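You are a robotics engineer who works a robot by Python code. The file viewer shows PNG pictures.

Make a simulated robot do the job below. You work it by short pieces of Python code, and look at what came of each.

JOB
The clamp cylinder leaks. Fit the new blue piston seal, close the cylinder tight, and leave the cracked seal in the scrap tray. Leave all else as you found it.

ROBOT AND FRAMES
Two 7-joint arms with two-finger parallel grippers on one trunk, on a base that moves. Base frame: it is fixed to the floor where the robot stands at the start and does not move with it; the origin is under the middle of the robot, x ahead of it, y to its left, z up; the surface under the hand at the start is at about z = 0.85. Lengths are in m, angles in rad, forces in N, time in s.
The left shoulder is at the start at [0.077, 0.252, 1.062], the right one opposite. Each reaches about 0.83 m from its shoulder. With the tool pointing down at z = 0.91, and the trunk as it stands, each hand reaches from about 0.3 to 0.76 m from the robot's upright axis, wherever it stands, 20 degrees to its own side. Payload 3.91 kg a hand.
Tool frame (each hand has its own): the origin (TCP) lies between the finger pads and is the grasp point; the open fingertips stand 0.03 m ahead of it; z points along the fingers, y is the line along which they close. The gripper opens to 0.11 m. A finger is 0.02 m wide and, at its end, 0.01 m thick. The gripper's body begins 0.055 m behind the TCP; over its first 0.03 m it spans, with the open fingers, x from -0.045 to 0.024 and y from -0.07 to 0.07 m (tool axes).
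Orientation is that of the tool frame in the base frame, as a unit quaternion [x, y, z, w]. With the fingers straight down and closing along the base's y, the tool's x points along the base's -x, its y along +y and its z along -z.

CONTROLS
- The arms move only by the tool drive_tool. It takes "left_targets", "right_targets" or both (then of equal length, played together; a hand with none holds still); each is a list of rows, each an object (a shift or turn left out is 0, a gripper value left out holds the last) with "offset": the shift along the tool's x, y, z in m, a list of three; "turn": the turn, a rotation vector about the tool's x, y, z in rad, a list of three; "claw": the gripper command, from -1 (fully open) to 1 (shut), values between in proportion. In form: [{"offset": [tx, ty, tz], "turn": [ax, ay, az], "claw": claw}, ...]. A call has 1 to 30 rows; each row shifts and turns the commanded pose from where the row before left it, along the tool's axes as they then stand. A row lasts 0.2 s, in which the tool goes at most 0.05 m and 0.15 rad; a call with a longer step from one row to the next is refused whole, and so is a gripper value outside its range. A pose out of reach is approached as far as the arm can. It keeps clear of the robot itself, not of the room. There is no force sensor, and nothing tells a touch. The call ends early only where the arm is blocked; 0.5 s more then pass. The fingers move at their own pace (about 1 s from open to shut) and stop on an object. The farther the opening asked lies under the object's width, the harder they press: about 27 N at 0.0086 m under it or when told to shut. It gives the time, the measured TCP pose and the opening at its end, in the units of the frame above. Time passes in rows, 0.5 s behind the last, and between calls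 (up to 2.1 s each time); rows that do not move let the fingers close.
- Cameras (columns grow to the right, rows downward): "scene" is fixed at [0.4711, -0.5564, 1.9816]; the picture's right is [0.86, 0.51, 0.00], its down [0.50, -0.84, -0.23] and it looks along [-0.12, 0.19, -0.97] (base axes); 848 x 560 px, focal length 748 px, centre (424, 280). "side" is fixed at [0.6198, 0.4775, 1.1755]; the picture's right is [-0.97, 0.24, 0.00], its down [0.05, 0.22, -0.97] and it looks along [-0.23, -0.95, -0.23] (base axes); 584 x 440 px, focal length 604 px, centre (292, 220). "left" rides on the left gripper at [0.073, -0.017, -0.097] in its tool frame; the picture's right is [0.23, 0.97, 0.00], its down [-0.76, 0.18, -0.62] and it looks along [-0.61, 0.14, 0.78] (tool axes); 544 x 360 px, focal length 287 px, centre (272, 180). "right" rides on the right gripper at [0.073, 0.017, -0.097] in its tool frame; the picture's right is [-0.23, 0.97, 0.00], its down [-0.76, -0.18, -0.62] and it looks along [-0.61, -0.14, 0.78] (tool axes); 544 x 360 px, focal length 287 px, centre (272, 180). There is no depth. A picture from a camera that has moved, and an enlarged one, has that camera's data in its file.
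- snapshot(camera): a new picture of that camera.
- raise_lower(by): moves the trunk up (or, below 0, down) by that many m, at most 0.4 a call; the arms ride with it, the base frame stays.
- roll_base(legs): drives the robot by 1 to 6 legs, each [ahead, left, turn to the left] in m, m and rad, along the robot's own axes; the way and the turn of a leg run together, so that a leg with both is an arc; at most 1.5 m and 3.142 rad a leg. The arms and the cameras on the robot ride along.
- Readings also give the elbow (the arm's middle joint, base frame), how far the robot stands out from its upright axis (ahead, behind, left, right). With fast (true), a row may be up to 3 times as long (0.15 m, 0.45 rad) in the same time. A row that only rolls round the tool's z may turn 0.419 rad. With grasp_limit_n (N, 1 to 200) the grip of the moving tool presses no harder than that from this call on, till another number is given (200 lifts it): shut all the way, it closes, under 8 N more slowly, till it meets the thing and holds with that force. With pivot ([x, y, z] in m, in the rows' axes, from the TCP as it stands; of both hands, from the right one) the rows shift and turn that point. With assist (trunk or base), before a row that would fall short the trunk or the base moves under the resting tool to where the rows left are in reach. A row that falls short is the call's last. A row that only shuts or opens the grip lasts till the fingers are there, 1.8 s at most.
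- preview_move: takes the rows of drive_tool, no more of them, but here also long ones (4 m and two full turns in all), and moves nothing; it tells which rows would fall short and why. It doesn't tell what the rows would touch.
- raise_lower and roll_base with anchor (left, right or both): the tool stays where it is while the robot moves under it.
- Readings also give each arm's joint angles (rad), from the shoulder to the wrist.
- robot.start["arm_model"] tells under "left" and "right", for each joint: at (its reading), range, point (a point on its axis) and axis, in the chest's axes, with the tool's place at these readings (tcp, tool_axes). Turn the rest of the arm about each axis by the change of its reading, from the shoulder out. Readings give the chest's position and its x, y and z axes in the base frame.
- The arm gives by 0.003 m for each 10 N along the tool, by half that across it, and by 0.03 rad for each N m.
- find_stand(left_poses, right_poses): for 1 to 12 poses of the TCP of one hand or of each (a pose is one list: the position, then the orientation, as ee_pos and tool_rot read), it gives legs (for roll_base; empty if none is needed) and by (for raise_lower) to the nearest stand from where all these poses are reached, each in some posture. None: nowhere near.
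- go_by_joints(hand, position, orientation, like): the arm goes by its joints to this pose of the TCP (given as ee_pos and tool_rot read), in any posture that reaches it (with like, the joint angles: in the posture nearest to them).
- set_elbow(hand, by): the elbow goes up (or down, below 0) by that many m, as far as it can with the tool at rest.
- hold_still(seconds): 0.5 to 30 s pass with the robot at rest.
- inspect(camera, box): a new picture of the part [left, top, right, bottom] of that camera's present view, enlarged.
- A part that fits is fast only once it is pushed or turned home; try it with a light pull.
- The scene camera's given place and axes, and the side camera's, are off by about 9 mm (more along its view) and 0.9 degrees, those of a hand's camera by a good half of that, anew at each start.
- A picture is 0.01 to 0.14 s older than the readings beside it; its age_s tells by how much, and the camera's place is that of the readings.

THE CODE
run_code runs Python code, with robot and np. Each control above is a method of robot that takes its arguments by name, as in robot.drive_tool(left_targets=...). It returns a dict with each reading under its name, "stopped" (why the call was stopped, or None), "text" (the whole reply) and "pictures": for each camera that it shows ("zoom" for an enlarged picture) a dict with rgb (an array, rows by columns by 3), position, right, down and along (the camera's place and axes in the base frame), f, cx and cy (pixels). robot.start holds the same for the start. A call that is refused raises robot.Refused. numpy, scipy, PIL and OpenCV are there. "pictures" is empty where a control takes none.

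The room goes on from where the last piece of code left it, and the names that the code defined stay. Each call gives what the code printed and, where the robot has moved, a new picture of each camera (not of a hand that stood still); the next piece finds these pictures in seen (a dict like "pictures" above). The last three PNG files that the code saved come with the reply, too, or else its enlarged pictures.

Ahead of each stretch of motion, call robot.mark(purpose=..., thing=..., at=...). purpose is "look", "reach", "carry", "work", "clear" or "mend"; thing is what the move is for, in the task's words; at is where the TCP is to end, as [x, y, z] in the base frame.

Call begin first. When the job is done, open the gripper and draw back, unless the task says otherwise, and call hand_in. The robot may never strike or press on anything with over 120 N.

Request:
begin()

```text
The code runs in /workdir/runs/start0.
time_s: 0.0
left_ee_pos: [0.3656, -0.0152, 1.1617]
left_tool_rot: [0.0, 1.0, 0.0, -0.001]
left_opening: 0.1101
left_joint angles: [2.548, 0.096, -1.114, 1.602, -1.096, 2.011, -1.429]
left_elbow: [0.3783, 0.2617, 1.2085]
right_ee_pos: [0.3558, -0.4814, 1.0846]
right_tool_rot: [0.0, 1.0, 0.0, 0.0]
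right_opening: 0.1099
right_joint angles: [0.866, 2.0, 0.044, 1.911, 2.087, -1.754, 0.332]
right_elbow: [0.0618, -0.5533, 1.2033]
trunk travel left (down, up): [-0.325, 0.189]
robot x, y, heading: [-0.0023, -0.0001, -0.004]
stands out: [0.45, 0.311, 0.323, 0.629]
chest position: [0.0611, -0.0002, 1.0729]
chest axes: [[0.8457, 0.0, -0.5337], [0.0, 1.0, 0.0], [0.5337, 0.0, 0.8457]]
at 0 s; pictures: scene, right, left, side
```

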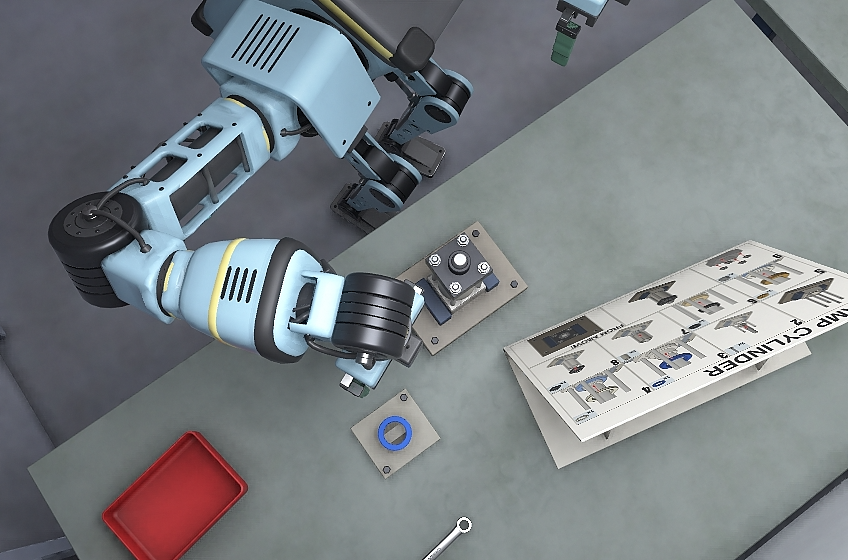

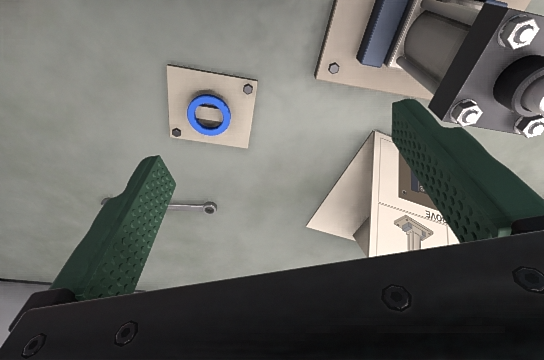

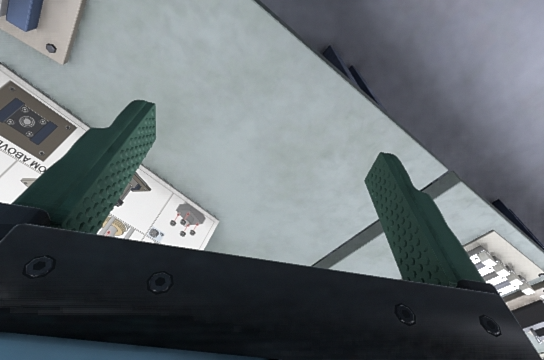

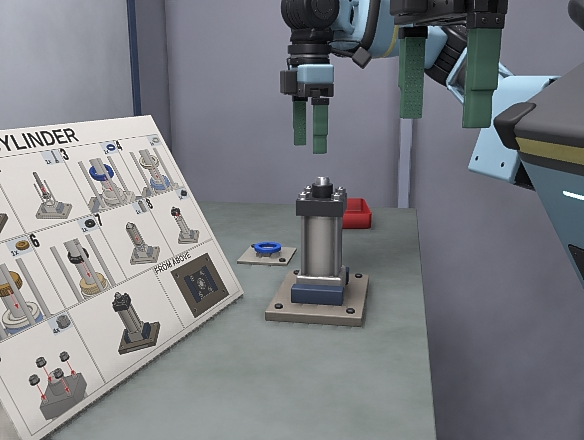

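```python
import numpy as np, os
from PIL import Image
print(robot.start.keys())
print(robot.start["arm_model"])
def save(p,name):
    Image.fromarray(np.asarray(p['rgb']).astype(np.uint8)).save(name)
r=robot.inspect(camera="scene", box=[500,230,848,460]); save(r['pictures']['zoom'],'a1.png'); print(r['text'])
r=robot.inspect(camera="side", box=[0,110,250,440]); save(r['pictures']['zoom'],'a2.png')
r=robot.inspect(camera="side", box=[230,160,400,340]); save(r['pictures']['zoom'],'a3.png')
```

```text
dict_keys(['stopped', 'text', 'time_s', 'left_ee_pos', 'left_tool_rot', 'left_opening', 'left_joint angles', 'left_elbow', 'right_ee_pos', 'right_tool_rot', 'right_opening', 'right_joint angles', 'right_elbow', 'trunk travel left (down, up)', 'robot x, y, heading', 'stands out', 'chest position', 'chest axes', 'pictures', 'arm_model'])
{'left': {'at': [2.54748, 0.09582, -1.11404, 1.60291, -1.09589, 2.00992, -1.4289], 'range': [[-1.15192, 2.96706], [-0.40143, 2.56563], [-2.56563, 2.56563], [0.03491, 2.51327], [-2.86234, 2.86234], [-2.00713, 2.00713], [-3.00197, 3.00197]], 'point': [[0.02, 0.182, 0.0], [0.02, 0.252, 0.0], [0.0756, 0.2615, 0.0824], [0.1959, 0.257, 0.2841], [0.1794, 0.171, 0.3377], [0.1094, -0.0162, 0.3986], [0.1387, -0.0162, 0.3521]], 'axis': [[0.0, -1.0, 0.0], [-0.8287, 0.0, 0.5597], [-0.5572, -0.0956, -0.8249], [0.7673, -0.439, -0.4674], [0.3351, 0.896, -0.2914], [0.8371, -0.1412, 0.5285], [-0.5339, 0.0001, 0.8456]], 'slides': [False, False, False, False, False, False, False], 'tcp': [0.2108, -0.0162, 0.238], 'tool_axes': [[-0.8456, -0.0003, -0.5339], [-0.0002, 1.0, -0.0003], [0.5339, -0.0001, -0.8456]]}, 'right': {'at': [0.86499, 2.00032, 0.04311, 1.91131, 2.08829, -1.75406, 0.33126], 'range': [[-1.15192, 2.96706], [-0.40143, 2.56563], [-2.56563, 2.56563],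 [0.03491, 2.51327], [-2.86234, 2.86234], [-2.00713, 2.00713], [-3.00197, 3.00197]], 'point': [[0.02, -0.182, 0.0], [0.02, -0.252, 0.0], [-0.0116, -0.3428, 0.027], [-0.0669, -0.554, 0.1135], [-0.002, -0.548, 0.1929], [0.1419, -0.4811, 0.3288], [0.1712, -0.4811, 0.2823]], 'axis': [[0.0, -1.0, 0.0], [-0.6487, 0.0, -0.761], [-0.317, -0.9091, 0.2702], [-0.7192, 0.4161, 0.5564], [0.6886, 0.3205, 0.6504], [0.2755, -0.9454, 0.1742], [0.534, -0.0001, -0.8455]], 'slides': [False, False, False, False, False, False, False], 'tcp': [0.2433, -0.4811, 0.1682], 'tool_axes': [[-0.8455, -0.0008, -0.534], [-0.0006, 1.0, -0.0006], [0.534, -0.0001, -0.8455]]}}
2.43 times; it has an f, cx and cy of its own
at 0 s; pictures: a1.png, a2.png, a3.png
```

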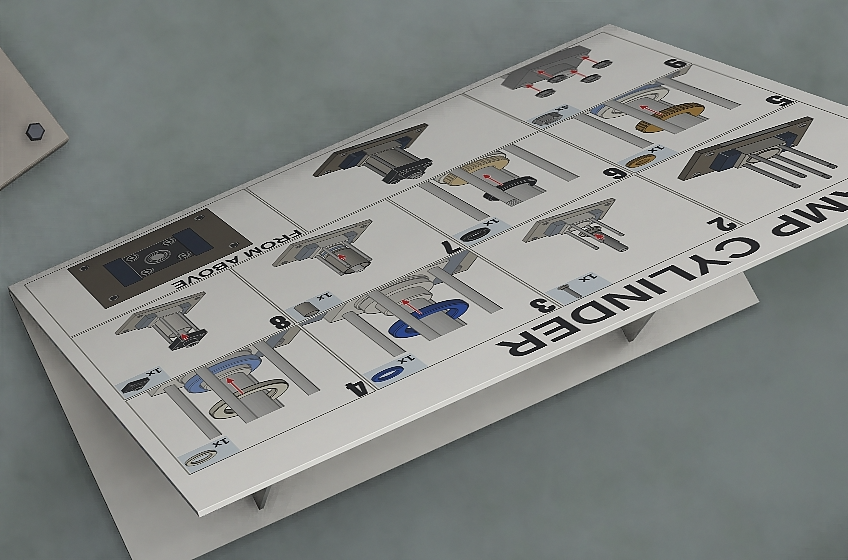

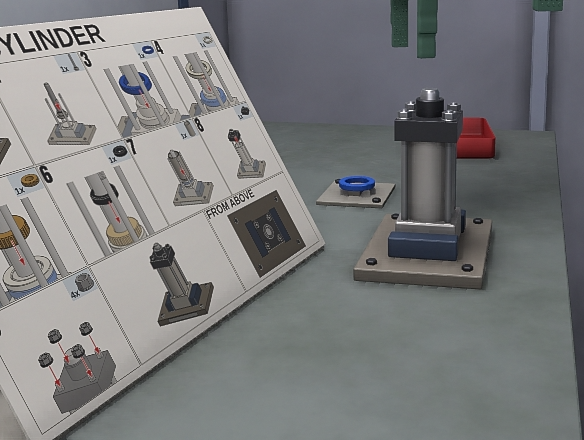

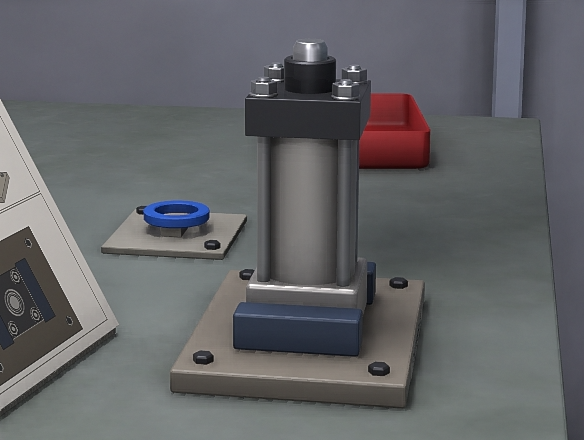

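```python
r=robot.inspect(camera="side", box=[0,135,100,235]); save(r['pictures']['zoom'],'a1.png'); print(r['text'])
r=robot.inspect(camera="side", box=[70,130,200,228]); save(r['pictures']['zoom'],'a2.png')
r=robot.inspect(camera="side", box=[0,215,130,335]); save(r['pictures']['zoom'],'a3.png')
```

```text
4.40 times; it has an f, cx and cy of its own
at 0 s; pictures: a1.png, a2.png, a3.png
```

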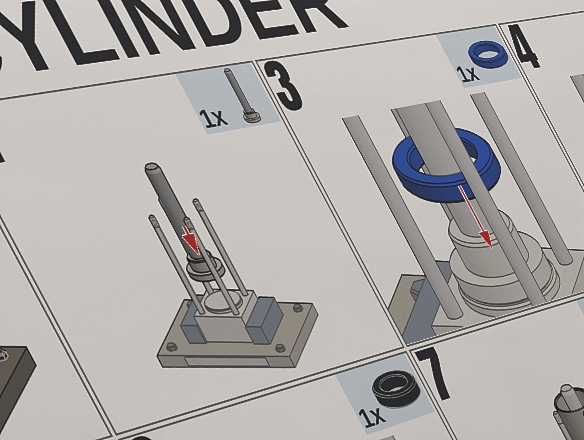

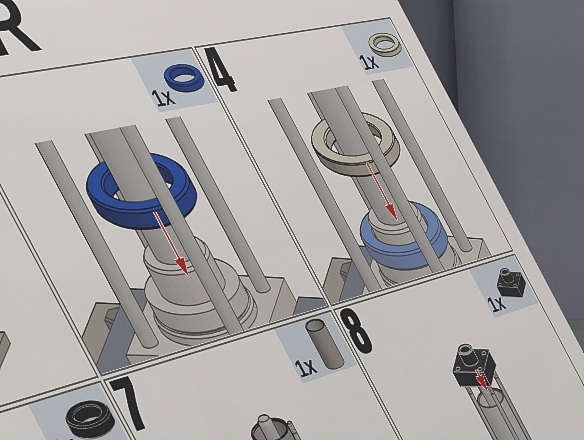

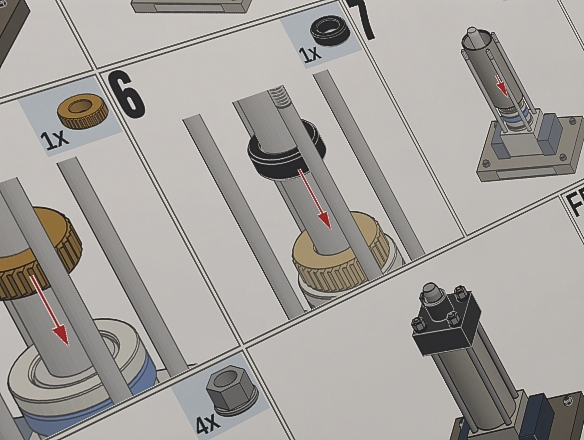

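```python
r=robot.inspect(camera="side", box=[100,185,230,283]); save(r['pictures']['zoom'],'a1.png'); print(r['text'])
r=robot.inspect(camera="side", box=[0,305,130,435]); save(r['pictures']['zoom'],'a2.png')
r=robot.inspect(camera="side", box=[100,240,245,360]); save(r['pictures']['zoom'],'a3.png')
```

```text
4.49 times; it has an f, cx and cy of its own
at 0 s; pictures: a1.png, a2.png, a3.png
```

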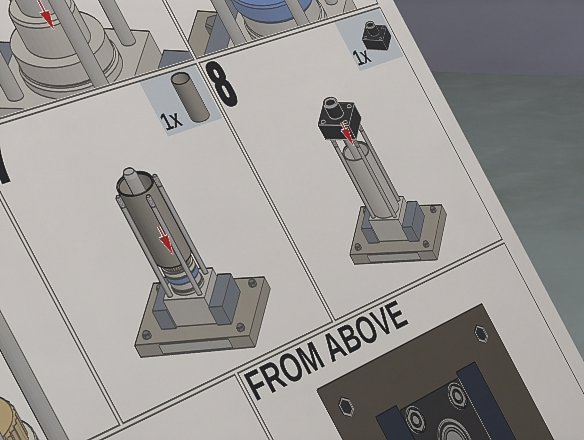

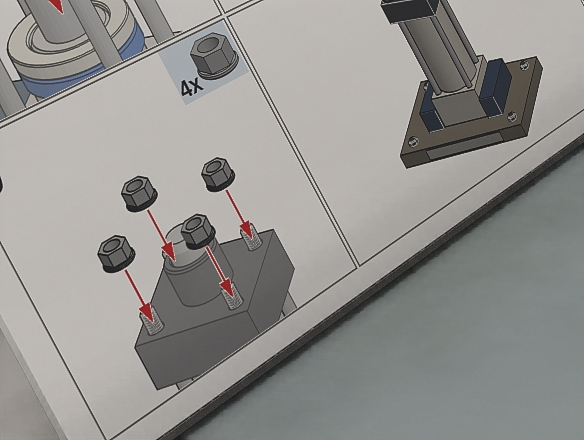

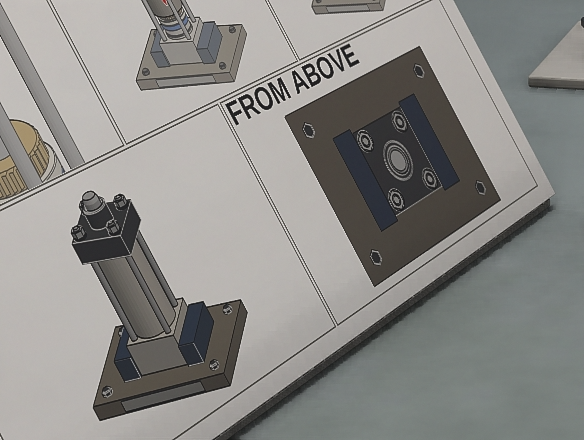

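```python
r=robot.inspect(camera="scene", box=[385,210,535,360]); save(r['pictures']['zoom'],'a1.png'); print(r['text'])
r=robot.inspect(camera="scene", box=[330,380,470,490]); save(r['pictures']['zoom'],'a2.png')
r=robot.inspect(camera="scene", box=[380,480,520,560]); save(r['pictures']['zoom'],'a3.png')
```

```text
3.73 times; it has an f, cx and cy of its own
at 0 s; pictures: a1.png, a2.png, a3.png
```

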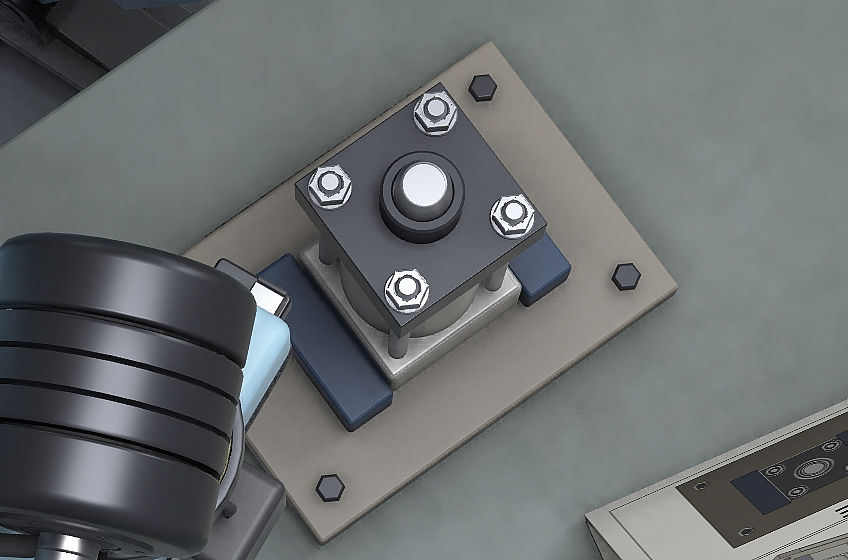

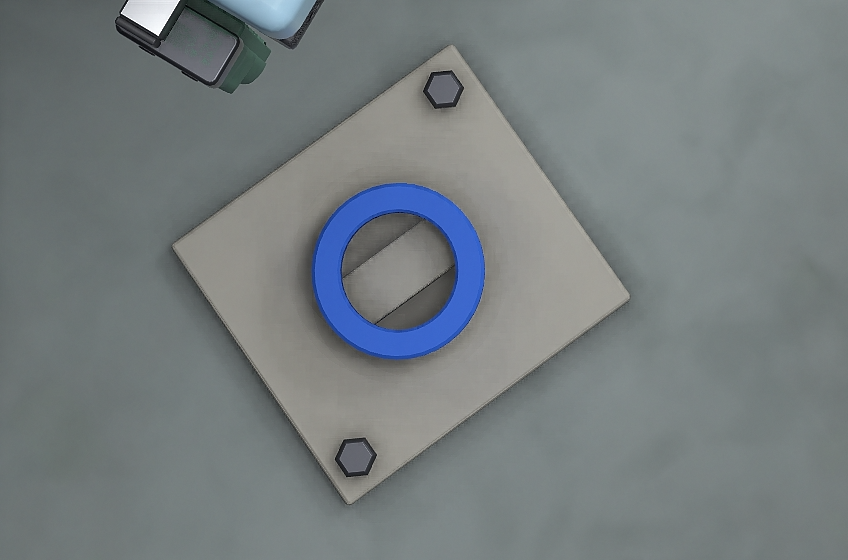

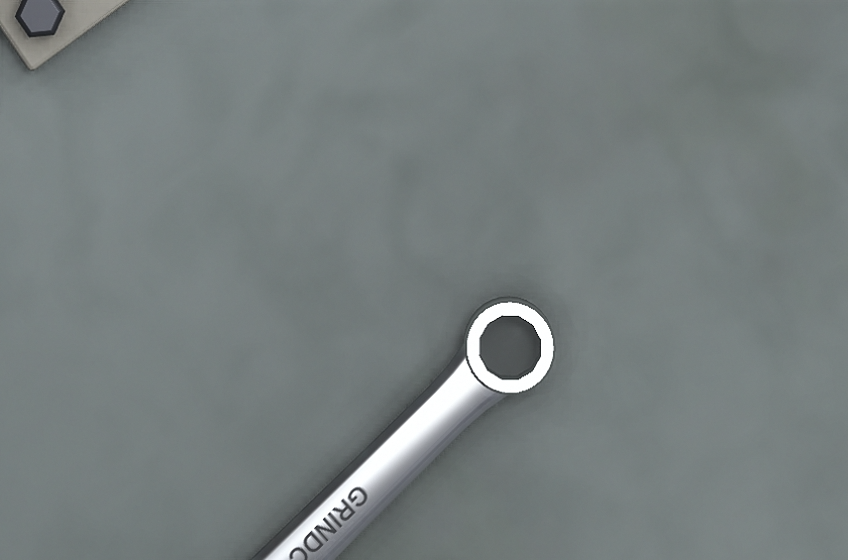

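```python
r=robot.inspect(camera="right", box=[150,55,280,155]); save(r['pictures']['zoom'],'a1.png'); print(r['text'])
r=robot.inspect(camera="right", box=[85,160,235,250]); save(r['pictures']['zoom'],'a2.png')
r=robot.inspect(camera="right", box=[310,0,544,155]); save(r['pictures']['zoom'],'a3.png')
```

```text
3.60 times; it has an f, cx and cy of its own
at 0 s; pictures: a1.png, a2.png, a3.png
```

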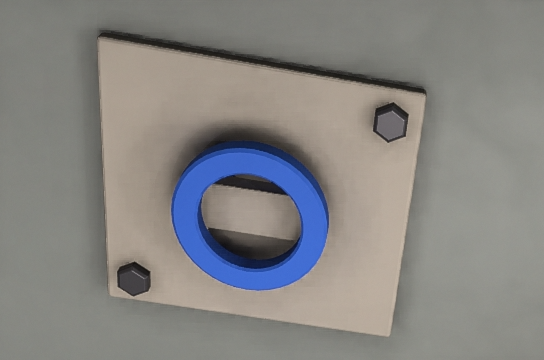

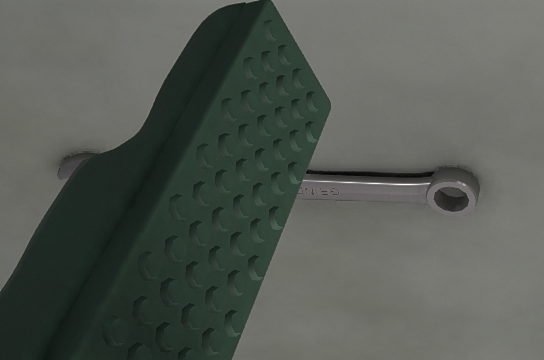

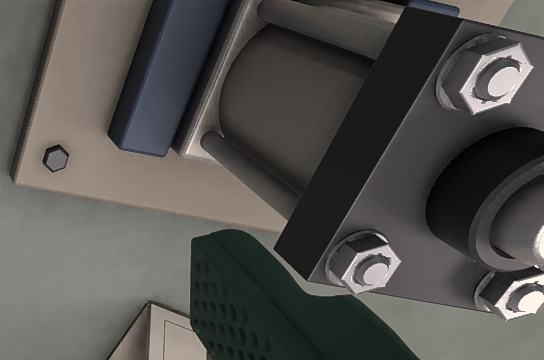

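```python
r=robot.inspect(camera="side", box=[275,165,372,238]); save(r['pictures']['zoom'],'a1.png'); print(r['text'])
r=robot.inspect(camera="side", box=[220,215,317,288]); save(r['pictures']['zoom'],'a2.png')
r=robot.inspect(camera="side", box=[260,245,380,335]); save(r['pictures']['zoom'],'a3.png')
```

```text
6.02 times; it has an f, cx and cy of its own
at 0 s; pictures: a1.png, a2.png, a3.png
```

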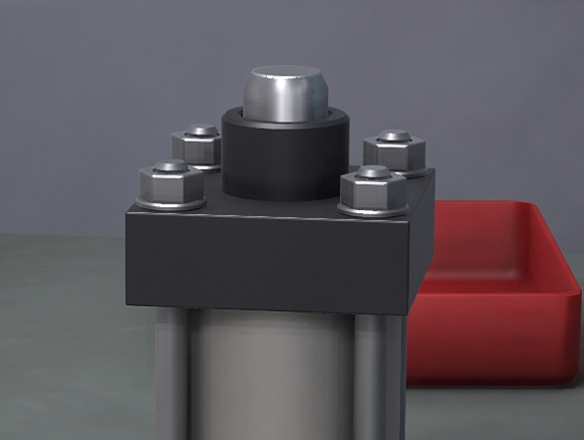

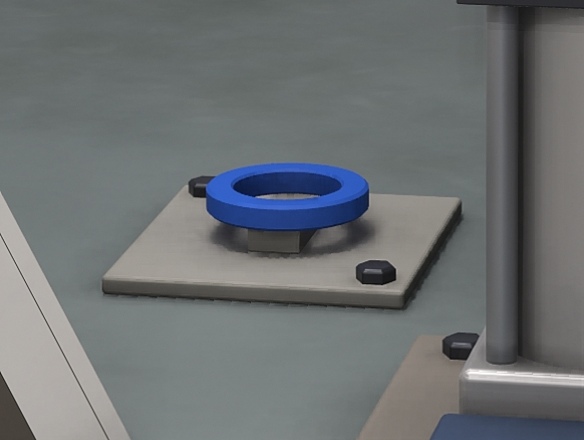

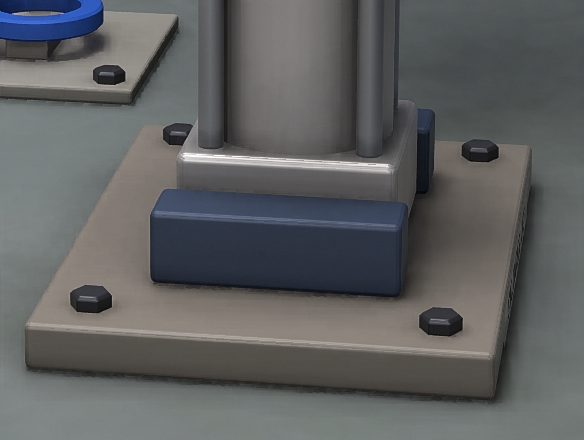

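```python
import cv2
from scipy.spatial.transform import Rotation as Rot
from scipy.optimize import least_squares
S0=robot.start['pictures']
for k,p in S0.items():
    print(k,{a:(np.round(b,4) if a!='rgb' else np.asarray(b).shape) for a,b in p.items()})
def ray(p,u,v):
    d=np.array(p['along'])+np.array(p['right'])*(u-p['cx'])/p['f']+np.array(p['down'])*(v-p['cy'])/p['f']
    return np.array(p['position'],float), d/np.linalg.norm(d)
def proj(p,X):
    X=np.asarray(X,float)-np.array(p['position'])
    z=X@np.array(p['along'])
    return np.stack([p['cx']+p['f']*(X@np.array(p['right']))/z, p['cy']+p['f']*(X@np.array(p['down']))/z],-1)
def onz(p,u,v,z):
    o,d=ray(p,u,v); return o+d*(z-o[2])/d[2]
def tri(obs):
    A=np.zeros((3,3));b=np.zeros(3)
    for p,u,v in obs:
        o,d=ray(p,u,v);M=np.eye(3)-np.outer(d,d);A+=M;b+=M@o
    X=np.linalg.solve(A,b)
    return X,[np.round(np.linalg.norm(np.cross(X-ray(p,u,v)[0],ray(p,u,v)[1])),4) for p,u,v in obs]
Z={}
def zoom(cam,box,name=None):
    r=robot.inspect(camera=cam,box=[int(b) for b in box]); p=r['pictures']['zoom']
    if name: Z[name]=p; save(p,name+'.png')
    return p
sc1=zoom('scene',[385,210,535,360]); sc2=zoom('scene',[330,380,470,490]); sc3=zoom('scene',[380,480,520,560])
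r1=zoom('right',[150,55,280,155]); r2=zoom('right',[85,160,235,250]); r3=zoom('right',[310,0,544,155])
sd1=zoom('side',[275,165,372,238]); sd2=zoom('side',[220,215,317,288]); sd3=zoom('side',[260,245,380,335])
print({a:b for a,b in sc1.items() if a!='rgb'})
print('rod top',tri([(sc1,424,184),(sd1,286,72)]))
print('stud -x-y',tri([(sc1,329,182),(sd1,395,132),(r3,504,80)]))
print('stud +x-y',tri([(sc1,407,286),(sd1,203,127),(r3,376,272)]))
print('stud +x+y',tri([(sc1,514,211),(sd1,171,162),(r3,533,302)]))
print('stud -x+y',tri([(sc1,436,108),(sd1,374,168)]))
print('bolt +x-y',tri([(sc1,330,488),(sd3,178,129),(r3,56,158)]))
print('bolt +x+y',tri([(sc1,626,276),(sd3,91,292)]))
print('bolt -x+y',tri([(sc1,482,87),(sd3,441,315)]))
print('seal',tri([(sc2,399,270),(sd2,287,183),(r1,250,219)]))
print('sbolt',tri([(sc2,443,89),(sd2,376,266),(r1,391,123)]))
print('sbolt2',tri([(sc2,355,457),(sd2,204,181),(r1,133,279)]))
print('ring',tri([(sc3,510,347),(r2,452,197)]))
```

```text
scene {'position': array([ 0.4711, -0.5564,  1.9816]), 'right': array([0.8573, 0.5148, 0.    ]), 'down': array([ 0.5015, -0.8353, -0.2254]), 'along': array([-0.116 ,  0.1933, -0.9743]), 'f': np.float64(747.5), 'cx': np.float64(424.0), 'cy': np.float64(280.0), 'age_s': np.float64(0.037), 'rgb': (560, 848, 3)}
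right {'position': array([ 0.2819, -0.4646,  1.181 ]), 'right': array([ 2.259e-01,  9.741e-01, -7.000e-04]), 'down': array([ 0.762 , -0.1762,  0.6231]), 'along': array([ 0.6069, -0.1413, -0.7821]), 'f': np.float64(287.0), 'cx': np.float64(272.0), 'cy': np.float64(180.0), 'age_s': np.float64(0.051), 'rgb': (360, 544, 3)}
left {'position': array([ 0.2931, -0.0337,  1.2592]), 'right': array([-2.293e-01,  9.734e-01, -8.000e-04]), 'down': array([0.7621, 0.18  , 0.622 ]), 'along': array([ 0.6056,  0.1419, -0.783 ]), 'f': np.float64(287.0), 'cx': np.float64(272.0), 'cy': np.float64(180.0), 'age_s': np.float64(0.033), 'rgb': (360, 544, 3)}
side {'position': array([0.6198, 0.4775, 1.1755]), 'right': array([-0.9716,  0.2365,  0.    ]), 'down': array([ 0.0543,  0.2232, -0.9733]), 'along': array([-0.2302, -0.9456, -0.2297]), 'f': np.float64(604.4), 'cx': np.float64(292.0), 'cy': np.float64(220.0), 'age_s': np.float64(0.029), 'rgb': (440, 584, 3)}
{'position': array([ 0.4711, -0.5564,  1.9816]), 'right': array([0.8573, 0.5148, 0.    ]), 'down': array([ 0.5015, -0.8353, -0.2254]), 'along': array([-0.116 ,  0.1933, -0.9743]), 'f': 2790.8, 'cx': 289.6, 'cy': 261.3, 'age_s': 0.037}
rod top (array([ 0.38334926, -0.32138177,  1.04044131]), [np.float64(0.0017), np.float64(0.0017)])
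stud -x-y (array([ 0.34955062, -0.33764722,  1.01855715]), [np.float64(0.0059), np.float64(0.0037), np.float64(0.0068)])
stud +x-y (array([ 0.3929116 , -0.35620223,  1.01846558]), [np.float64(0.0058), np.float64(0.0038), np.float64(0.0065)])
stud +x+y (array([ 0.41227847, -0.31232116,  1.01860195]), [np.float64(0.0049), np.float64(0.0039), np.float64(0.0059)])
stud -x+y (array([ 0.37143297, -0.29065241,  1.0230011 ]), [np.float64(0.0015), np.float64(0.0015)])
bolt +x-y (array([ 0.39547701, -0.41558924,  0.87184869]), [np.float64(0.0094), np.float64(0.0021), np.float64(0.009)])
bolt +x+y (array([ 0.45782819, -0.27184013,  0.87705459]), [np.float64(0.002), np.float64(0.002)])
bolt -x+y (array([ 0.36844462, -0.23279275,  0.87693025]), [np.float64(0.0012), np.float64(0.0012)])
seal (array([ 0.41405106, -0.56089172,  0.87859156]), [np.float64(0.0098), np.float64(0.0015), np.float64(0.0091)])
sbolt (array([ 0.39814725, -0.51067127,  0.86587729]), [np.float64(0.0096), np.float64(0.0017), np.float64(0.0089)])
sbolt2 (array([ 0.43031436, -0.61149472,  0.86727247]), [np.float64(0.0094), np.float64(0.0015), np.float64(0.009)])
ring (array([ 0.56701987, -0.62030214,  0.86490186]), [np.float64(0.0091), np.float64(0.0091)])
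at 0 s; pictures: 026_zoom.png, 027_zoom.png, 028_zoom.png
```

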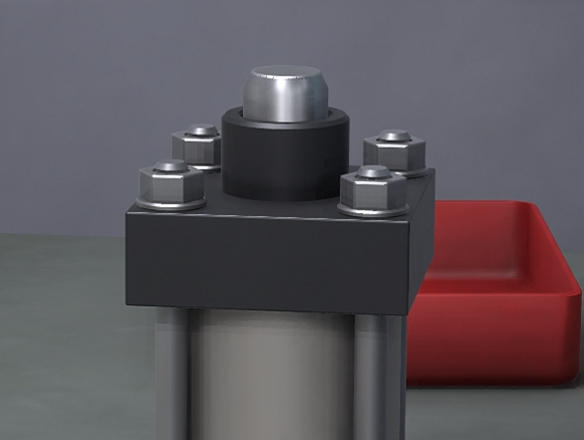

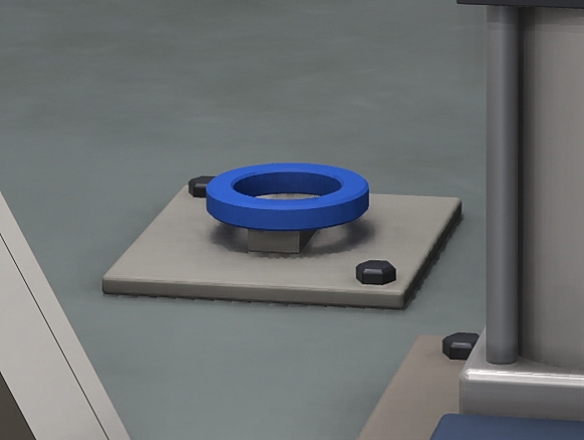

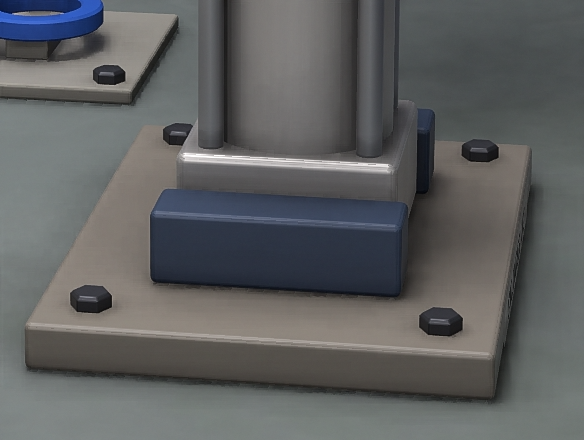

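```python
zoom('side',[380,10,540,135],'fL'); zoom('side',[260,70,380,160],'fR'); zoom('scene',[510,0,650,92],'fLs')
```

```text
at 0 s; pictures: fL.png, fR.png, fLs.png
```

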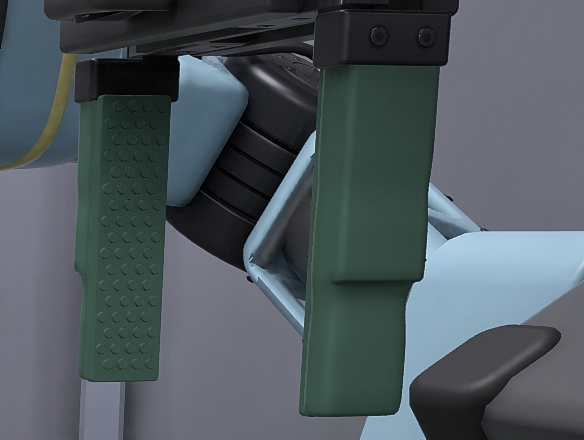

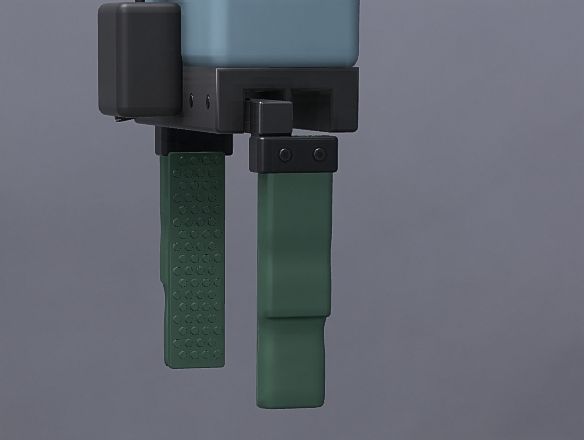

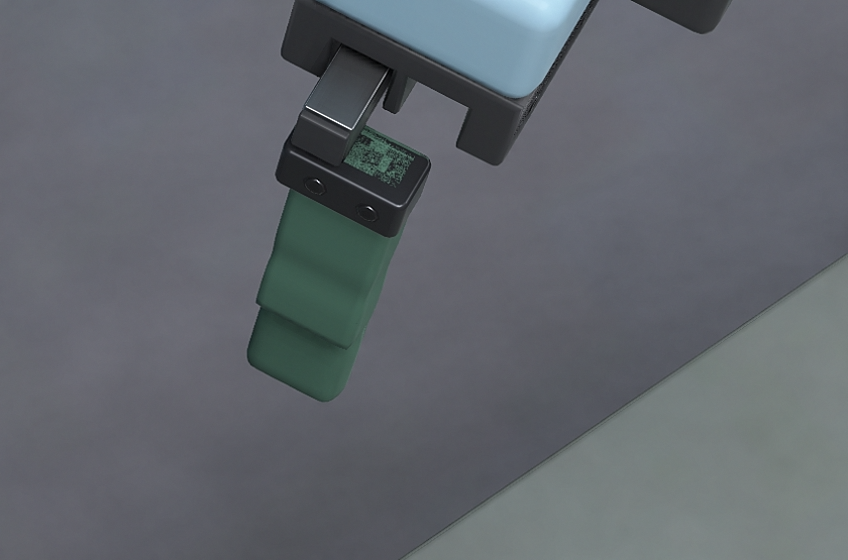

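```python
from PIL import ImageDraw
ST=robot.start
def pose(st,h):
    return np.array(st[h+'_ee_pos'],float), Rot.from_quat(st[h+'_tool_rot']).as_matrix()
print(ST['left_ee_pos'],ST['left_tool_rot'])
def fing(st,h):
    p,R=pose(st,h); w=st[h+'_opening']/2
    out=[]
    for s in (1,-1):
        out.append([p+R@np.array(q) for q in [(0.01,s*w,-0.04),(0.01,s*w,0.03),(-0.01,s*w,0.03),(-0.01,s*w,-0.04)]])
        out.append([p+R@np.array(q) for q in [(0.01,s*w,0.03),(0.01,s*(w+0.01),0.03),(-0.01,s*(w+0.01),0.03),(-0.01,s*w,0.03)]])
    return out
def draw(p,lines,name,scale=1,col=(255,0,0)):
    im=Image.fromarray(np.asarray(p['rgb']).astype(np.uint8))
    if scale!=1: im=im.resize((int(im.width*scale),int(im.height*scale)),Image.LANCZOS)
    d=ImageDraw.Draw(im)
    for L in lines:
        uv=proj(p,np.array(L))*scale
        if len(uv)==1: 
            u,v=uv[0]; d.line([(u-4,v),(u+4,v)],fill=col); d.line([(u,v-4),(u,v+4)],fill=col)
        else: d.line([tuple(x) for x in uv],fill=col)
    im.save(name)
    return im
def bright(p,g=0.6):
    q=dict(p); q['rgb']=(255*(np.asarray(p['rgb'])/255.)**g).astype(np.uint8); return q
rf1=zoom('right',[120,140,210,200]); rf2=zoom('right',[370,85,460,145])
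draw(bright(rf1),fing(ST,'right'),'a1.png'); draw(bright(rf2),fing(ST,'right'),'a2.png'); draw(Z['fL'],fing(ST,'left'),'a3.png')
```

```text
[0.3656, -0.0152, 1.1617] [0.0, 1.0, 0.0, -0.001]
at 0 s; pictures: a1.png, a2.png, a3.png
```

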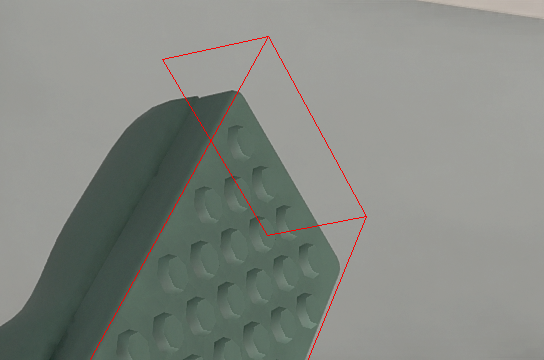

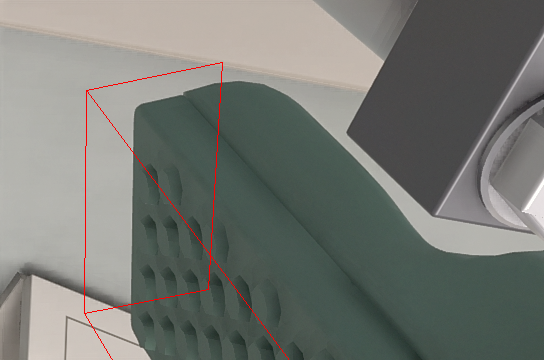

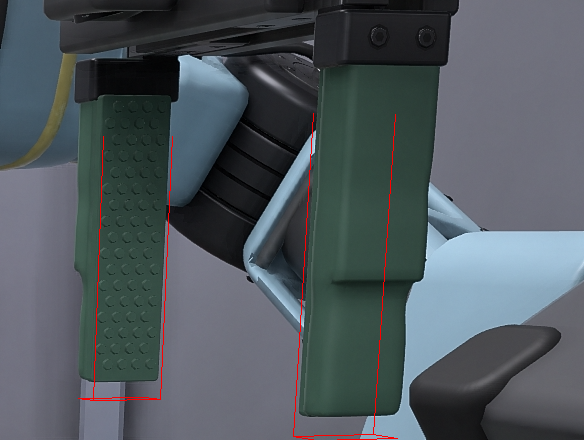

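```python
sc=S0['scene']; sd=S0['side']
z0=0.853
P=lambda u,v,z=z0: np.round(onz(sc,u,v,z),3)
e1,e2=P(28,467),P(715,0); print('edge',e1,e2,np.degrees(np.arctan2(*(e2-e1)[[1,0]])))
print('edge right',P(80,560),'far',P(770,560),P(848,497),'left',P(735,0),P(848,125))
print('tray',[P(u,v,0.885) for u,v in [(195,430),(250,488),(103,514),(165,560)]])
print('card low',P(503,348),P(750,240),P(558,468),P(810,355))
print('card top',tri([(sc,582,441),(sd,152,115)]), tri([(sc,503,348),(sd,243,297)]))
print('plate',[np.round(onz(sc1,u,v,0.87),4) for u,v in [(490,41),(678,289),(323,543)]])
print('stand',[np.round(onz(sc2,u,v,0.86),4) for u,v in [(452,44),(631,297),(349,503),(172,246)]])
print('spanner',onz(sc3,510,347,0.862),onz(sc3,290,550,0.858), onz(r2,452,197,0.862),onz(r2,60,165,0.858))
zoom('scene',[0,380,272,560],'a1'); zoom('left',[400,190,544,360],'a2'); zoom('left',[0,0,200,190],'a3')
```

```text
edge [-0.016 -0.872  0.853] [0.509 0.34  0.853] 66.57926770242436
edge right [ 0.127 -0.936  0.853] far [ 0.971 -0.43   0.853] [ 1.031 -0.293  0.853] left [0.538 0.357 0.853] [0.795 0.245 0.853]
tray [array([ 0.172, -0.698,  0.885]), array([ 0.285, -0.724,  0.885]), array([ 0.128, -0.86 ,  0.885]), array([ 0.238, -0.865,  0.885])]
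card low [ 0.494 -0.362  0.853] [ 0.742 -0.014  0.853] [ 0.65  -0.474  0.853] [ 0.898 -0.131  0.853]
card top (array([ 0.61163844, -0.45368275,  1.12200811]), [np.float64(0.005), np.float64(0.005)]) (array([ 0.49208866, -0.36223236,  0.85839009]), [np.float64(0.0019), np.float64(0.0019)])
plate [array([ 0.3618, -0.2122,  0.87  ]), array([ 0.4805, -0.2642,  0.87  ]), array([ 0.4096, -0.428 ,  0.87  ])]
stand [array([ 0.3994, -0.4905,  0.86  ]), array([ 0.4813, -0.5258,  0.86  ]), array([ 0.4418, -0.6166,  0.86  ]), array([ 0.3602, -0.5818,  0.86  ])]
spanner [ 0.57189197 -0.61258359  0.862     ] [ 0.55093155 -0.67856642  0.858     ] [ 0.56496786 -0.62965834  0.862     ] [ 0.51356636 -0.78599165  0.858     ]
at 0 s; pictures: a1.png, a2.png, a3.png
```

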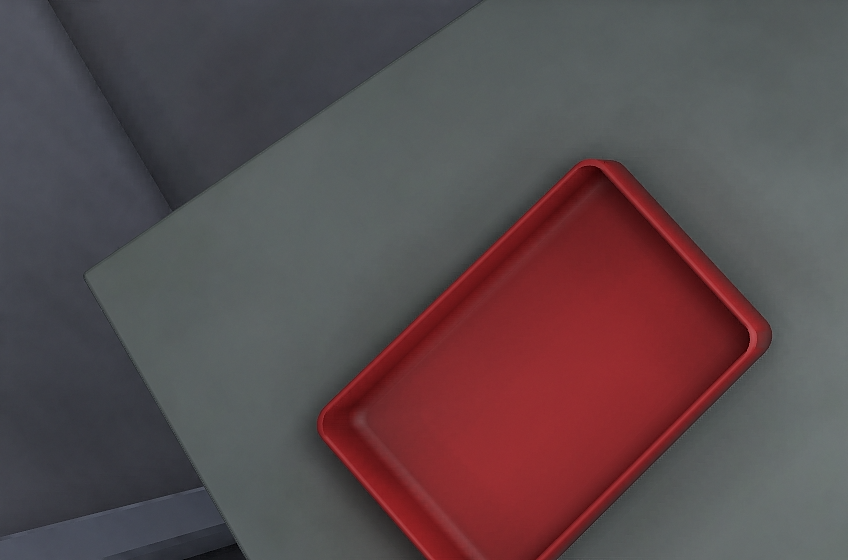

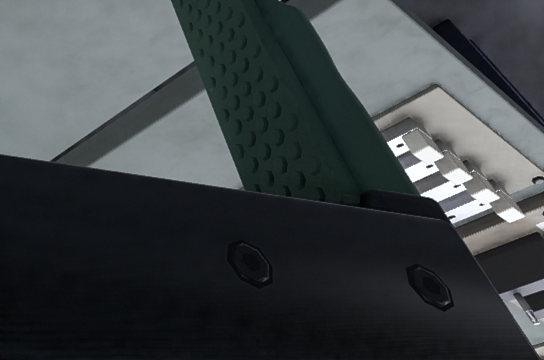

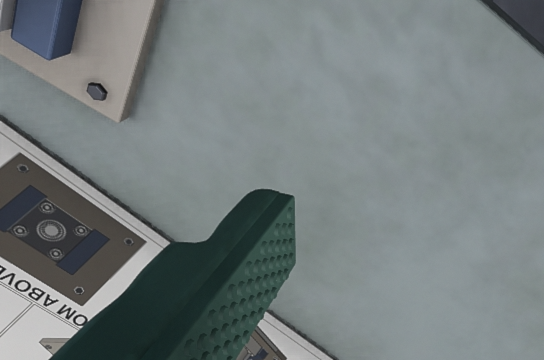

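```python
def mosaic(ps,name,cols=2,g=None,grid=False):
    ims=[np.asarray((bright(p,g) if g else p)['rgb']).astype(np.uint8) for p in ps]
    h=max(i.shape[0] for i in ims); w=max(i.shape[1] for i in ims)
    rows=(len(ims)+cols-1)//cols
    M=np.zeros((h*rows,w*cols,3),np.uint8)
    for k,i in enumerate(ims): M[(k//cols)*h:(k//cols)*h+i.shape[0],(k%cols)*w:(k%cols)*w+i.shape[1]]=i
    Image.fromarray(M).save(name); print(name,'cell',w,h)
lf1=zoom('left',[100,80,190,140]); lf2=zoom('left',[340,135,430,195]); l1=zoom('left',[0,20,90,80]); l2=zoom('left',[160,195,250,255])
mosaic([lf1,lf2,l1,l2],'a1.png',g=0.7)
rc1=zoom('right',[330,110,420,170]); rc2=zoom('right',[280,195,370,255]); rp=zoom('right',[290,45,380,105]); rn=zoom('right',[440,80,544,149])
mosaic([rc1,rc2,rp,rn],'a2.png')
scc=zoom('scene',[490,330,700,475]); scc2=zoom('scene',[700,220,848,318])
mosaic([scc,scc2],'a3.png',cols=1)
```

```text
a1.png cell 544 360
a2.png cell 544 360
a3.png cell 848 560
at 0 s; pictures: a1.png, a2.png, a3.png
```

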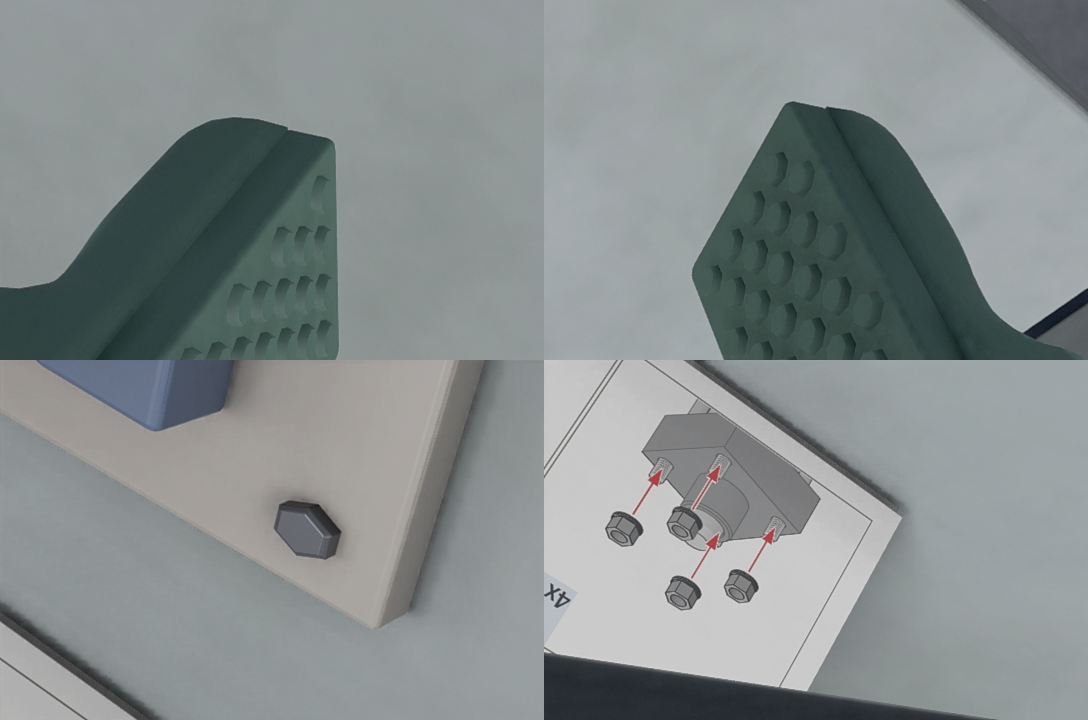

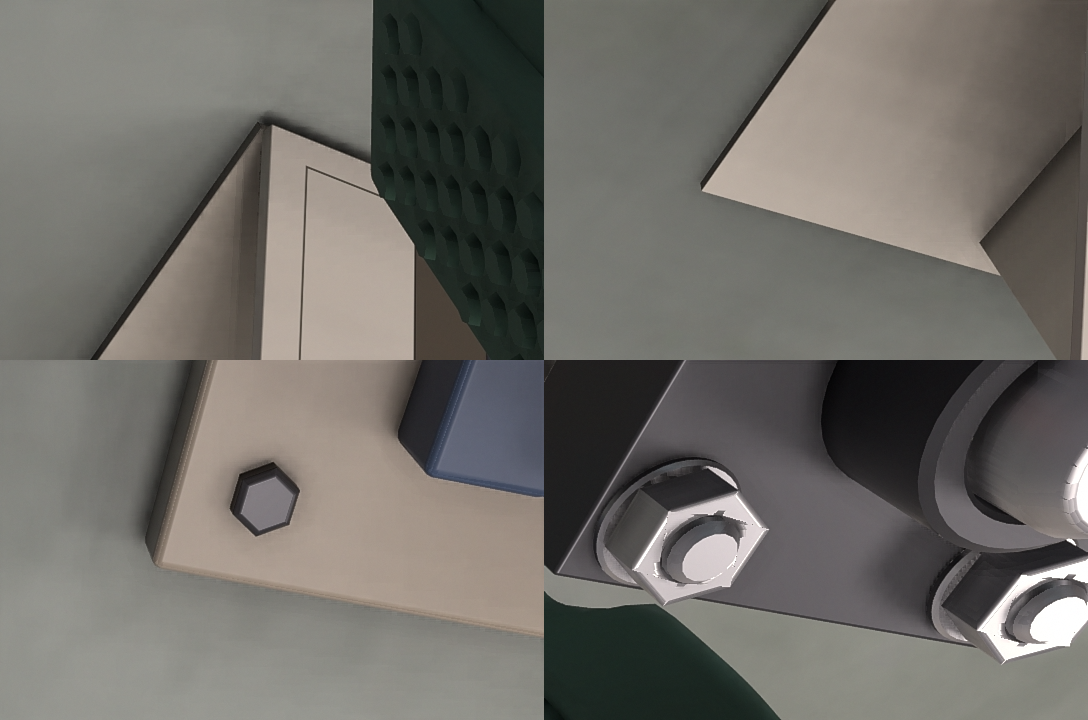

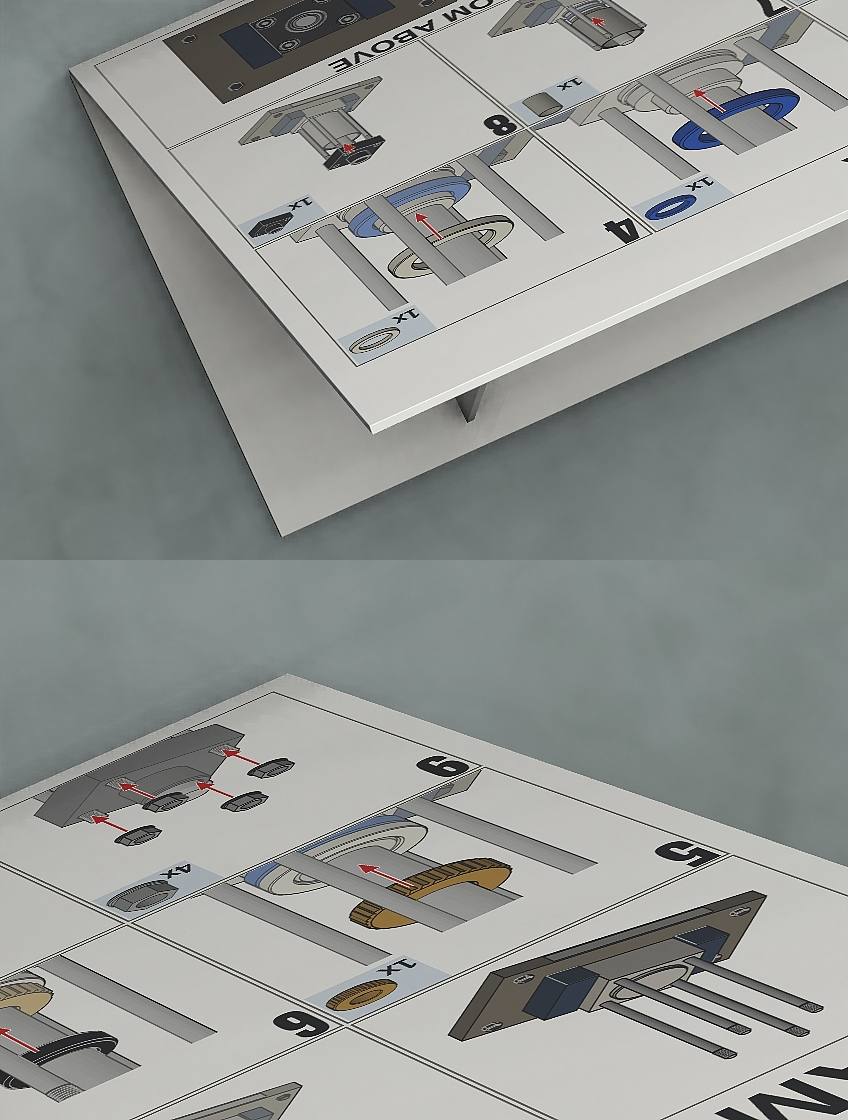

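```python
sdc1=zoom('side',[190,255,287,328]); sdc2=zoom('side',[105,100,202,173]); sdf=zoom('side',[395,80,500,159]); sdf2=zoom('side',[265,100,362,173])
mosaic([sdc1,sdc2,sdf,sdf2],'a1.png')
```

```text
a1.png cell 584 440
at 0 s; pictures: a1.png
```

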